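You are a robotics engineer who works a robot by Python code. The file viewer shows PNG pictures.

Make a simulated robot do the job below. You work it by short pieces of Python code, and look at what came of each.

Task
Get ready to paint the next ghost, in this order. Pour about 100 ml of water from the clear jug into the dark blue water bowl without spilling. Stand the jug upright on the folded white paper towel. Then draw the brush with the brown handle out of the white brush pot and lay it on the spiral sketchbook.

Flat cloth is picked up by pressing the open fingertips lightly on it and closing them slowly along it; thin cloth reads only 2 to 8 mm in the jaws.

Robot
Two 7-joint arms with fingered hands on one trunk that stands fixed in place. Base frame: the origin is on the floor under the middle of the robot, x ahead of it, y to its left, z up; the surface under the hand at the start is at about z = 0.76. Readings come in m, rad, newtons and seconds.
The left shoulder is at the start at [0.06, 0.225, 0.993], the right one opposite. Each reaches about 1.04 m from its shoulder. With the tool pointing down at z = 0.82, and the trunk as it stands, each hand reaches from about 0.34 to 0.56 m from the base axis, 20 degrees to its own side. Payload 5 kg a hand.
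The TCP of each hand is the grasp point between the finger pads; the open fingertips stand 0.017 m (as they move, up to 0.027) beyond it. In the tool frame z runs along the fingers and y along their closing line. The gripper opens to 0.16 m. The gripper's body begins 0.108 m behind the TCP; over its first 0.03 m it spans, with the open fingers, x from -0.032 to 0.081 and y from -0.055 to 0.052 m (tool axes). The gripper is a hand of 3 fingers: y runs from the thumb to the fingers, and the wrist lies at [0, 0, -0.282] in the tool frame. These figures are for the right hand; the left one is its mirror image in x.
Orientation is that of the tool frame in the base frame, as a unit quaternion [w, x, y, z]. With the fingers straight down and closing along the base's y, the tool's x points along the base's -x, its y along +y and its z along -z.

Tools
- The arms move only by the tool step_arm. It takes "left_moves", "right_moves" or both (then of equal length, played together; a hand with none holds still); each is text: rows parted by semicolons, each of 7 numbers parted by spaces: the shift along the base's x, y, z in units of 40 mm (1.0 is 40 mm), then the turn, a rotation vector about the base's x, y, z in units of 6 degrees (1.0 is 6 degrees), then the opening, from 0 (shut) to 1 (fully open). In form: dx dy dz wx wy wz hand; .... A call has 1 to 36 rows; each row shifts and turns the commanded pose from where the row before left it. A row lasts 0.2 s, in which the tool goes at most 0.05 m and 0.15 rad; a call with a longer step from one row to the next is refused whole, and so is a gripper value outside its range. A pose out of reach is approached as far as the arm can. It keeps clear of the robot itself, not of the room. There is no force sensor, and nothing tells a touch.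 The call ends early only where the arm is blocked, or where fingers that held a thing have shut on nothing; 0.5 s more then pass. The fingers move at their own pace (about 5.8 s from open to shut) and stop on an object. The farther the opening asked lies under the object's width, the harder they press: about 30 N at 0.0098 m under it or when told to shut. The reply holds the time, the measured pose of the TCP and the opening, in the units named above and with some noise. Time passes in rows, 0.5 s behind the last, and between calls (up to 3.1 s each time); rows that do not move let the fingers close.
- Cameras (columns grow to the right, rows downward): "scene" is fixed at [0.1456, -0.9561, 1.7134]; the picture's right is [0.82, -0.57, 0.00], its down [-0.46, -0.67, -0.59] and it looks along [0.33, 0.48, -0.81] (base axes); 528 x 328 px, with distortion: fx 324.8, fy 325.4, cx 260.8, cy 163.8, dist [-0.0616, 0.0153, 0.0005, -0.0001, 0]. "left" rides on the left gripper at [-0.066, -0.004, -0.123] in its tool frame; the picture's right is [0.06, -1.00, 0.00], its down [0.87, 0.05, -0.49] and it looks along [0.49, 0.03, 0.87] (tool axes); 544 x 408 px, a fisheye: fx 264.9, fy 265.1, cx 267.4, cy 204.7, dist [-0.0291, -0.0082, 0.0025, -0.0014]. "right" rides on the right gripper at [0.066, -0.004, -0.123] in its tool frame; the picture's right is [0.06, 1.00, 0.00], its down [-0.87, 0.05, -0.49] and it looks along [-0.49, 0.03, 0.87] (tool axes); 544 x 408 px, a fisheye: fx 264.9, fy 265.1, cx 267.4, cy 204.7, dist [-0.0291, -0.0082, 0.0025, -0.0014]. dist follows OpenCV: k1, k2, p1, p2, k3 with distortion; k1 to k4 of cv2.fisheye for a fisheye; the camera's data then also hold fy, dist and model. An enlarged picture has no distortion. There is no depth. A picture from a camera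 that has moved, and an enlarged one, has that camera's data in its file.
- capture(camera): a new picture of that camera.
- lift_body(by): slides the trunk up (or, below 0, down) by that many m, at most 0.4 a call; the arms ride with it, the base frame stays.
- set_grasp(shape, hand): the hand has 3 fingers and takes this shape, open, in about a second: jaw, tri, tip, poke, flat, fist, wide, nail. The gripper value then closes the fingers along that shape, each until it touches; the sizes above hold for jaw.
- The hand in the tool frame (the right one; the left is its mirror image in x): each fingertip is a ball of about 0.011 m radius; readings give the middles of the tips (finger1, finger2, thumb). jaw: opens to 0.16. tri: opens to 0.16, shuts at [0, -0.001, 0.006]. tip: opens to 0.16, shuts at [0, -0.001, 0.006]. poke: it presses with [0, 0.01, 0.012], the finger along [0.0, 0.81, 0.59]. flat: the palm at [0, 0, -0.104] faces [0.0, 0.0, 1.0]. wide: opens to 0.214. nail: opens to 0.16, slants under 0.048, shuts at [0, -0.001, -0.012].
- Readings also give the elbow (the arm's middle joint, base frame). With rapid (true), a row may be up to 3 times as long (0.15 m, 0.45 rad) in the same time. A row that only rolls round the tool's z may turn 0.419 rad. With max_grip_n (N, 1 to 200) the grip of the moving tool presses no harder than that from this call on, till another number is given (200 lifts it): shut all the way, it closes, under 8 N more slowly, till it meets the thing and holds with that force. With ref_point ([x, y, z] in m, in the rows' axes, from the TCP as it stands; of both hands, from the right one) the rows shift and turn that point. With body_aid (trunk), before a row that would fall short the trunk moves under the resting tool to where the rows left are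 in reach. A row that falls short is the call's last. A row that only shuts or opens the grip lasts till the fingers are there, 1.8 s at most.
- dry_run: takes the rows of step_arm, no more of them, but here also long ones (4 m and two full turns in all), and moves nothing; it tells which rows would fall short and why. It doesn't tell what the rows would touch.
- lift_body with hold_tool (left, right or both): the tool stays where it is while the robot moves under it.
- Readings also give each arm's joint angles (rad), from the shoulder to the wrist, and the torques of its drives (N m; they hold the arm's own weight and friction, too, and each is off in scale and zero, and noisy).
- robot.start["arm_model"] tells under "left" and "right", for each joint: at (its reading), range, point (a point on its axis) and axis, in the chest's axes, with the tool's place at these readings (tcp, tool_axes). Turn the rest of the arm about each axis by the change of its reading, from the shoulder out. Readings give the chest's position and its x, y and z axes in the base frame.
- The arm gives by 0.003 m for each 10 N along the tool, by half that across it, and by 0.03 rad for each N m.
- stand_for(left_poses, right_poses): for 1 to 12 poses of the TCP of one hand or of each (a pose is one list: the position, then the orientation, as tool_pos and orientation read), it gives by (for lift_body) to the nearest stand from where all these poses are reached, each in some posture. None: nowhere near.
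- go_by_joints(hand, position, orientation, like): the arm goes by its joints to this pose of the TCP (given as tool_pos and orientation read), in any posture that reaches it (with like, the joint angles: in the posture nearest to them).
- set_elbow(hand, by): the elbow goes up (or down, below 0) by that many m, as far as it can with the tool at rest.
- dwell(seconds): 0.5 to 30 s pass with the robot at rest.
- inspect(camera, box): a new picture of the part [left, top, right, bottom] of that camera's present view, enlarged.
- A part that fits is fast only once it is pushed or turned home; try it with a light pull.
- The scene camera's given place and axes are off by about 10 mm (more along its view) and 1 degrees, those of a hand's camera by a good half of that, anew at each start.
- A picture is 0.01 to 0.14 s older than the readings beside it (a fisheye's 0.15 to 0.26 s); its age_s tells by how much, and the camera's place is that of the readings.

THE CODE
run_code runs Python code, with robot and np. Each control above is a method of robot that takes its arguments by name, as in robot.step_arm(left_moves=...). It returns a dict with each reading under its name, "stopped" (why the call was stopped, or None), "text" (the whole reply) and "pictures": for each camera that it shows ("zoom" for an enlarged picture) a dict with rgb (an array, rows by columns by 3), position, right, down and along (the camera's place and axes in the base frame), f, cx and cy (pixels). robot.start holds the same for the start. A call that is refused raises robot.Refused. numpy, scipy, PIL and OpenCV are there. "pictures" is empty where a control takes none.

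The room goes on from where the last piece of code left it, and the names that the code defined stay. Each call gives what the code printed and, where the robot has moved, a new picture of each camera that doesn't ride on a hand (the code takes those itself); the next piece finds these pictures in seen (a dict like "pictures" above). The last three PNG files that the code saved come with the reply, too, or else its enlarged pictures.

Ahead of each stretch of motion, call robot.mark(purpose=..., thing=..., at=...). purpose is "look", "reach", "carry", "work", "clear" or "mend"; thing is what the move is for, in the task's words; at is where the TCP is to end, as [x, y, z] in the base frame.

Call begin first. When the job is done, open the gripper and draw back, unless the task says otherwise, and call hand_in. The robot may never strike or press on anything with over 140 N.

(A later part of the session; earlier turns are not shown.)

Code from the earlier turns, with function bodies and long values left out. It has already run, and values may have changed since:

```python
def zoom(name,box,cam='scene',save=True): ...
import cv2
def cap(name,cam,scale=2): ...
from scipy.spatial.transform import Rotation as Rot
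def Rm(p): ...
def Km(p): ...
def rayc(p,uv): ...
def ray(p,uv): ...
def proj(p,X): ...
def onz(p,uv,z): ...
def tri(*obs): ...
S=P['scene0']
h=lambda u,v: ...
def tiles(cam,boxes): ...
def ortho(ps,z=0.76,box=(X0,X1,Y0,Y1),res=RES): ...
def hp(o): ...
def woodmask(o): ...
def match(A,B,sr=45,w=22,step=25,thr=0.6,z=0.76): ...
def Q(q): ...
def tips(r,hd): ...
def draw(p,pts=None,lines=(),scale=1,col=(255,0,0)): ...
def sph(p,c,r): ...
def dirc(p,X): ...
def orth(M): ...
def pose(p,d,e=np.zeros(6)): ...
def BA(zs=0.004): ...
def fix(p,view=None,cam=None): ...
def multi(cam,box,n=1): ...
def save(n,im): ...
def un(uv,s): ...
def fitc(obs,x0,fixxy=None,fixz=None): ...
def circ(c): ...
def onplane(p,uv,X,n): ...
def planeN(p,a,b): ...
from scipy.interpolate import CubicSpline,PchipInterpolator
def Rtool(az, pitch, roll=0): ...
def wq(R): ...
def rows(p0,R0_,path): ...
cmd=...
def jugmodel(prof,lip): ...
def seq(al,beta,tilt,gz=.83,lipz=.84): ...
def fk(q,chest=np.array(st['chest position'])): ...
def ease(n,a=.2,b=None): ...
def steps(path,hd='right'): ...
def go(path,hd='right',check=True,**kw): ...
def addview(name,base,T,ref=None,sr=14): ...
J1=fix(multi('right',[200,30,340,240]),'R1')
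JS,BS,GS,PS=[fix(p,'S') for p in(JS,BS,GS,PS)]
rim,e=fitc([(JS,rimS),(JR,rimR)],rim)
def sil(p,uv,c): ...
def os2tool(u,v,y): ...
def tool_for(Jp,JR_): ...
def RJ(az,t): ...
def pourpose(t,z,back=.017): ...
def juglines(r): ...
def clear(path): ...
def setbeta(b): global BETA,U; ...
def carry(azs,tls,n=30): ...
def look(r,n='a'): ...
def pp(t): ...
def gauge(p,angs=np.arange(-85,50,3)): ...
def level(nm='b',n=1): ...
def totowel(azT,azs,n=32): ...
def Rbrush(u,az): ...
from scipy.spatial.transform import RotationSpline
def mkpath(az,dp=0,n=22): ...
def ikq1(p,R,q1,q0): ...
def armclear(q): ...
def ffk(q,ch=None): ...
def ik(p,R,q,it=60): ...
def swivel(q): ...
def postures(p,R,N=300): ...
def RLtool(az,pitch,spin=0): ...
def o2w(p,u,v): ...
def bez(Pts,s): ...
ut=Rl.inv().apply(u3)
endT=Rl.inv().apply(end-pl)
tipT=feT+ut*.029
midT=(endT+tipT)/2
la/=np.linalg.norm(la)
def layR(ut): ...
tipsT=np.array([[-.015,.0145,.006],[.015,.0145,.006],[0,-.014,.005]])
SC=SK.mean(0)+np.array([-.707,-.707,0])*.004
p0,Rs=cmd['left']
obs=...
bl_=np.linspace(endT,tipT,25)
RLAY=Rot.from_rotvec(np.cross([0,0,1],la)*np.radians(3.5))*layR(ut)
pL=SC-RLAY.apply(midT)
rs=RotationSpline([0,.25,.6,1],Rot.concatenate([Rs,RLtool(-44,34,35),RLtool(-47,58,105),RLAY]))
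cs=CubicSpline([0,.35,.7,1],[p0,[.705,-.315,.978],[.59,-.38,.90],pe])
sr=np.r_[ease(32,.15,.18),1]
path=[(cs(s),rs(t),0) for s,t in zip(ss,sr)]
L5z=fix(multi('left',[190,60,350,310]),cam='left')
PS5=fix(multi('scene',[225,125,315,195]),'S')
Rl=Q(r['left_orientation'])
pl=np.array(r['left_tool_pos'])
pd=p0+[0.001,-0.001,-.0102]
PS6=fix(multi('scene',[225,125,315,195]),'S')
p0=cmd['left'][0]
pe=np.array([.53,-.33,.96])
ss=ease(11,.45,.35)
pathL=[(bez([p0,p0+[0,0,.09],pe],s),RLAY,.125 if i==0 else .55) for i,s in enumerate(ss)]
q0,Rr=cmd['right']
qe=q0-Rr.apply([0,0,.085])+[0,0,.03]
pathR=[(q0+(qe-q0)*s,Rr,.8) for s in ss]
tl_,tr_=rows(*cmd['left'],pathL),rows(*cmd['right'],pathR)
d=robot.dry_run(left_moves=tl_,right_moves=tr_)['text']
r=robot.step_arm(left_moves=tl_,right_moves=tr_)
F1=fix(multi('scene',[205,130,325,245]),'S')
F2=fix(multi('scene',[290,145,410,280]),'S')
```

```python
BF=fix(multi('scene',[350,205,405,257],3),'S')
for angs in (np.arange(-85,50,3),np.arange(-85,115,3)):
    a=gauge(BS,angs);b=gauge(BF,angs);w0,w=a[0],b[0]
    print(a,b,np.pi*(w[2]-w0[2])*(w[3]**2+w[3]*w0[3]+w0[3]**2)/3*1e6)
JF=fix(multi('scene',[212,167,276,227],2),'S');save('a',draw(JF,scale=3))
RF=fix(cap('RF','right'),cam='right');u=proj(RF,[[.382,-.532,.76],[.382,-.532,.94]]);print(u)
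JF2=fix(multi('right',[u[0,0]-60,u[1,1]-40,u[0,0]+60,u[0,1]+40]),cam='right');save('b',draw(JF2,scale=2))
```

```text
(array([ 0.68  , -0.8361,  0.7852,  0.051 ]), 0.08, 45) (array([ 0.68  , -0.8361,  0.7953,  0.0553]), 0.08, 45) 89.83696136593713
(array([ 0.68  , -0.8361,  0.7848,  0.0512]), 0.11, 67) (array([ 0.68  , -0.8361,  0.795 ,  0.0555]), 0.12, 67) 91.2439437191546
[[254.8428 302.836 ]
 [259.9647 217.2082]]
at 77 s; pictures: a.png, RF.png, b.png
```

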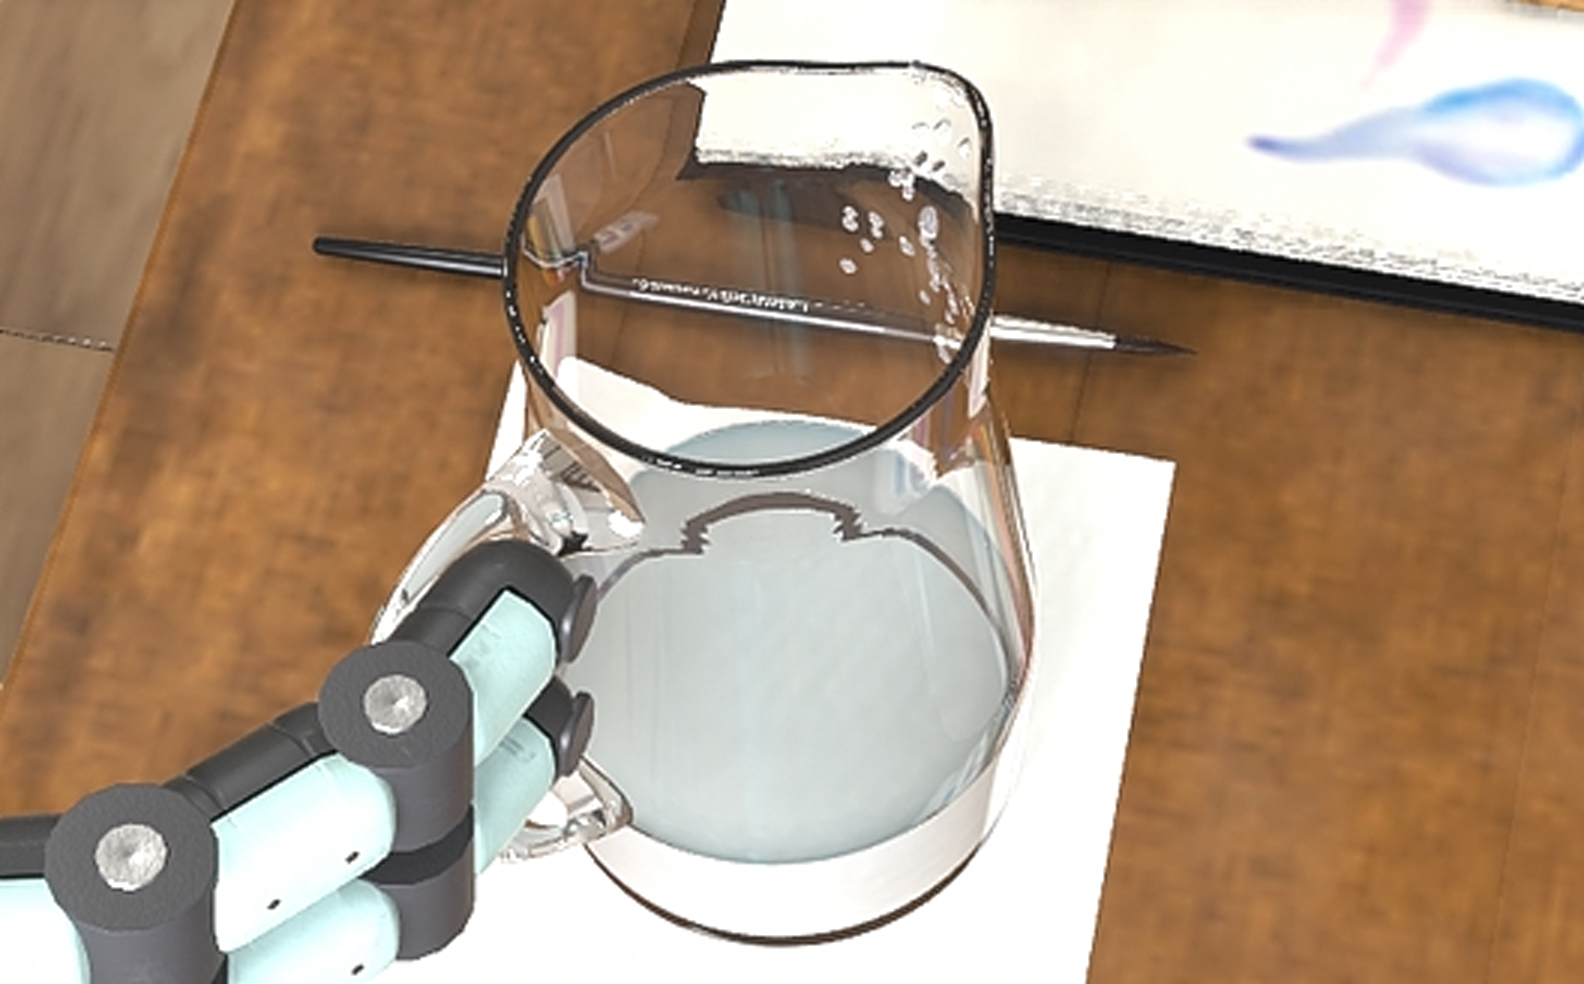

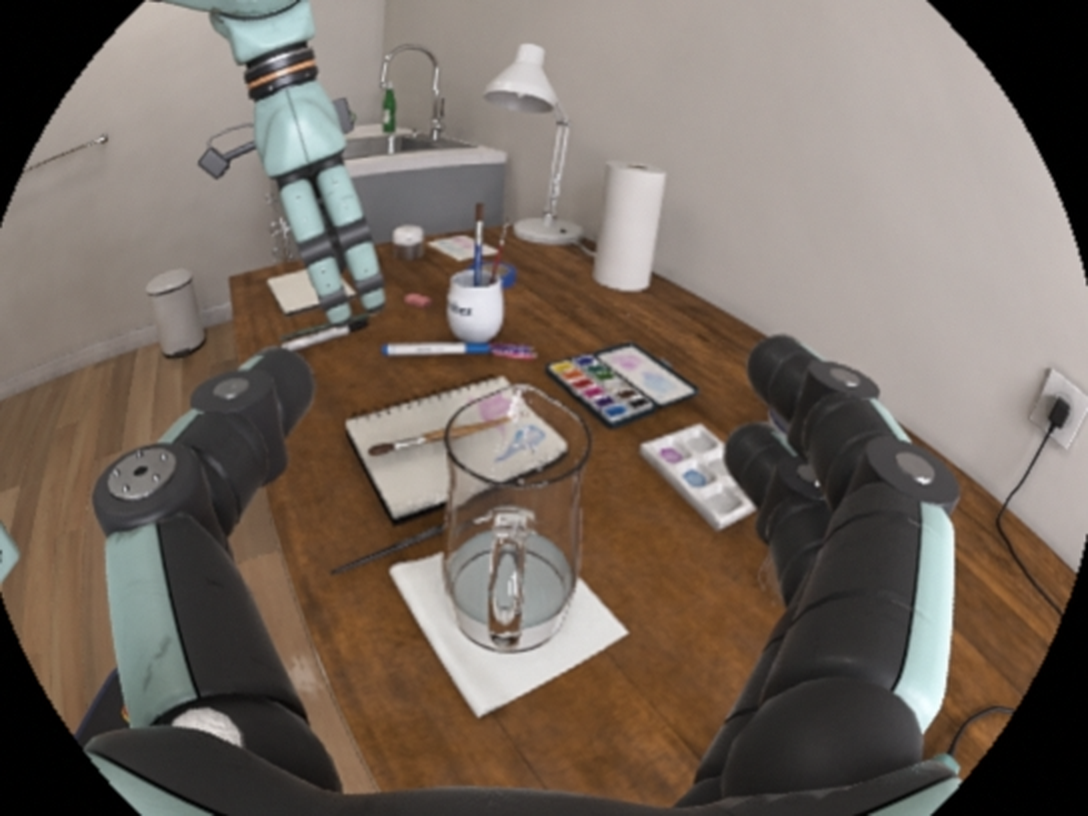

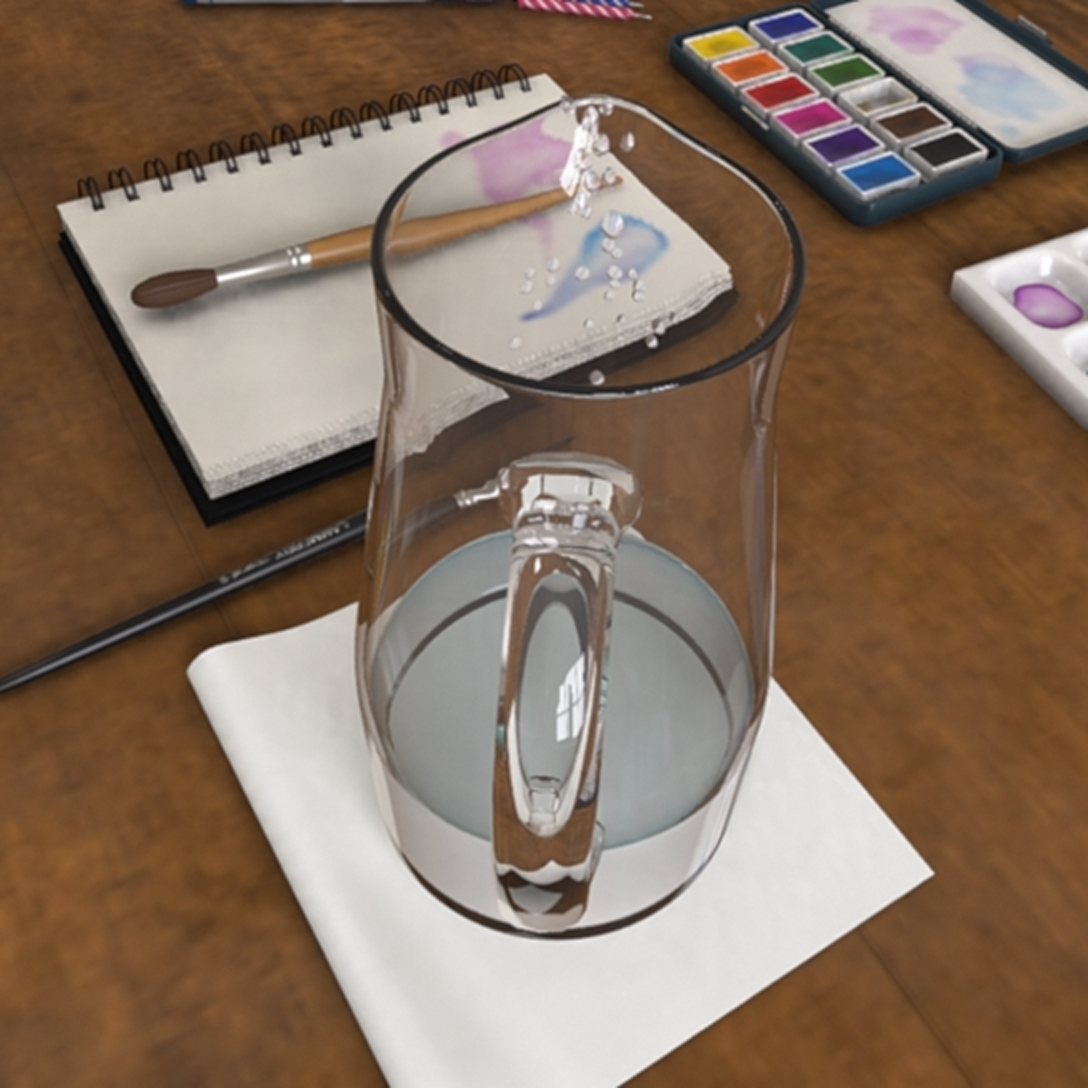

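```python
rS=un([(509,270),(530,200),(580,132),(650,85),(730,65),(520,345),(570,415),(640,457),(730,472),(820,460),(890,428),(950,375)],3)
rR=un([(378,260),(390,210),(392,305),(440,348),(520,381),(610,392),(700,376),(765,338),(797,280),(790,230)],2)
rim2,e=fitc([(JF,rS),(JF2,rR)],[.38,-.53,.94,.042]);print(rim2,e)
def zat(p,uv,c,rad=.0487):
    out=[]
    for d in ray(p,uv):
        o=p['position'];a=d[:2]@d[:2];b=2*d[:2]@(o[:2]-c);cc=(o[:2]-c)@(o[:2]-c)-rad**2;q=np.sqrt(b*b-4*a*cc)
        out.append([o[2]+d[2]*(-b-q)/(2*a),o[2]+d[2]*(-b+q)/(2*a)])
    return np.array(out)
n0=zat(JS,un([(870,843),(960,828),(780,832)],3),rim[:2])[:,0].mean();f0=zat(JS,un([(900,312),(800,335),(1000,322)],3),rim[:2])[:,1].mean()
n1=zat(JF,un([(700,855),(770,863),(850,853)],3),rim2[:2])[:,0].mean();f1=zat(JF,un([(720,428),(780,420),(840,424)],3),rim2[:2])[:,1].mean()
print(rim[2]-n0,rim[2]-f0,rim2[2]-n1,rim2[2]-f1)
dz=(rim2[2]-(n1+f1)/2)-(rim[2]-(n0+f0)/2);print('drop',dz,'ml',dz*np.pi*.0487**2*1e6)
n0=zat(J1,un([(450,858),(600,861)],2),rim[:2])[:,0].mean();f0=zat(J1,un([(440,676),(620,692)],2),rim[:2])[:,1].mean()
n1=zat(JF2,un([(480,838),(620,847)],2),rim2[:2])[:,0].mean();f1=zat(JF2,un([(490,536),(650,543)],2),rim2[:2])[:,1].mean()
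print(rim[2]-n0,rim[2]-f0,rim2[2]-n1,rim2[2]-f1)
dz=(rim2[2]-(n1+f1)/2)-(rim[2]-(n0+f0)/2);print('drop',dz,'ml',dz*np.pi*.0487**2*1e6)
SF=cap('SF','scene');save('a',cv2.resize(cv2.absdiff(SF['rgb'],S['rgb']),None,fx=2,fy=2))
```

```text
[ 0.3838 -0.531   0.9369  0.0418] 0.39
0.12278104413819924 0.12291982829223802 0.13605429828142968 0.13565037562958526
drop 0.013001900740288841 ml 96.87565264288023
0.12274710489612073 0.12310477873479031 0.13698499514873963 0.13828938236205346
drop 0.01471124693994097 ml 109.61179268822009
at 77 s; pictures: SF.png, a.png
```

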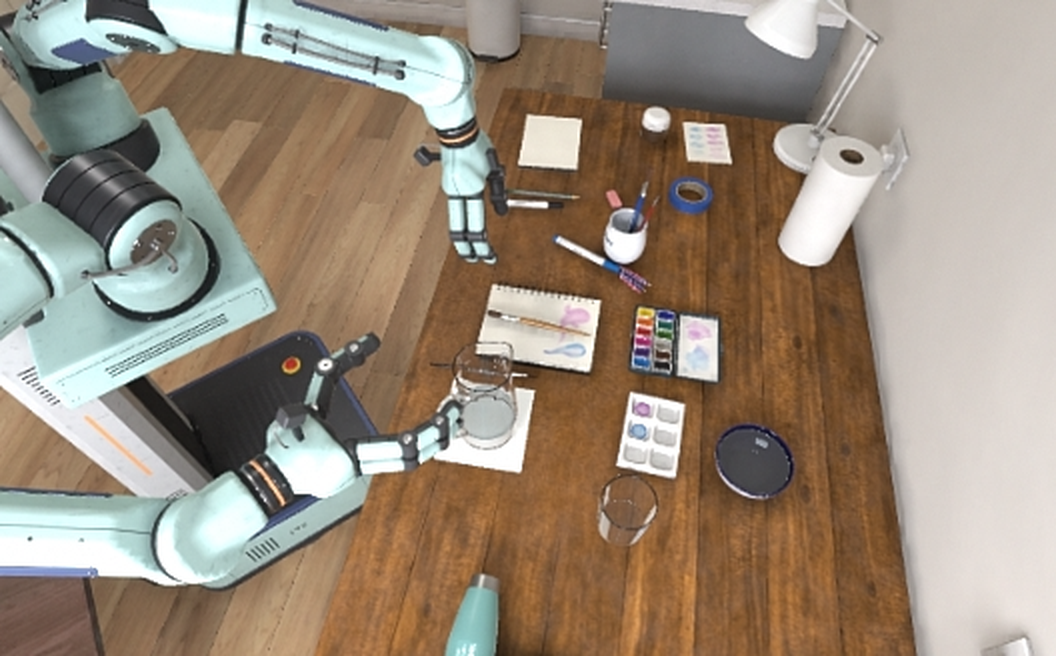

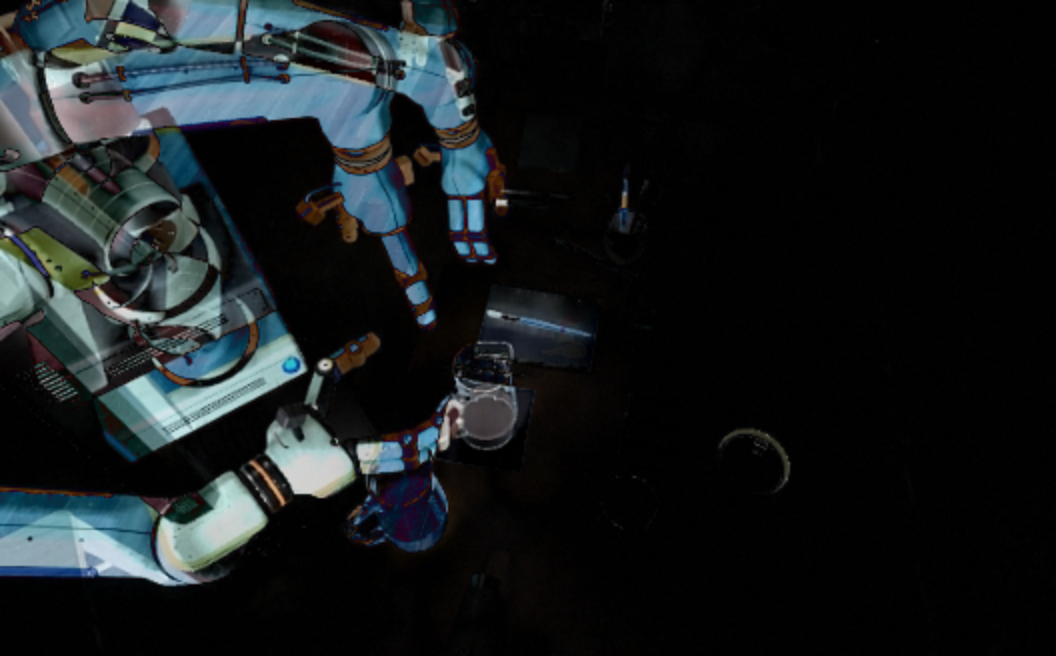

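Request:
hand_in()

```text
Handed in.
```

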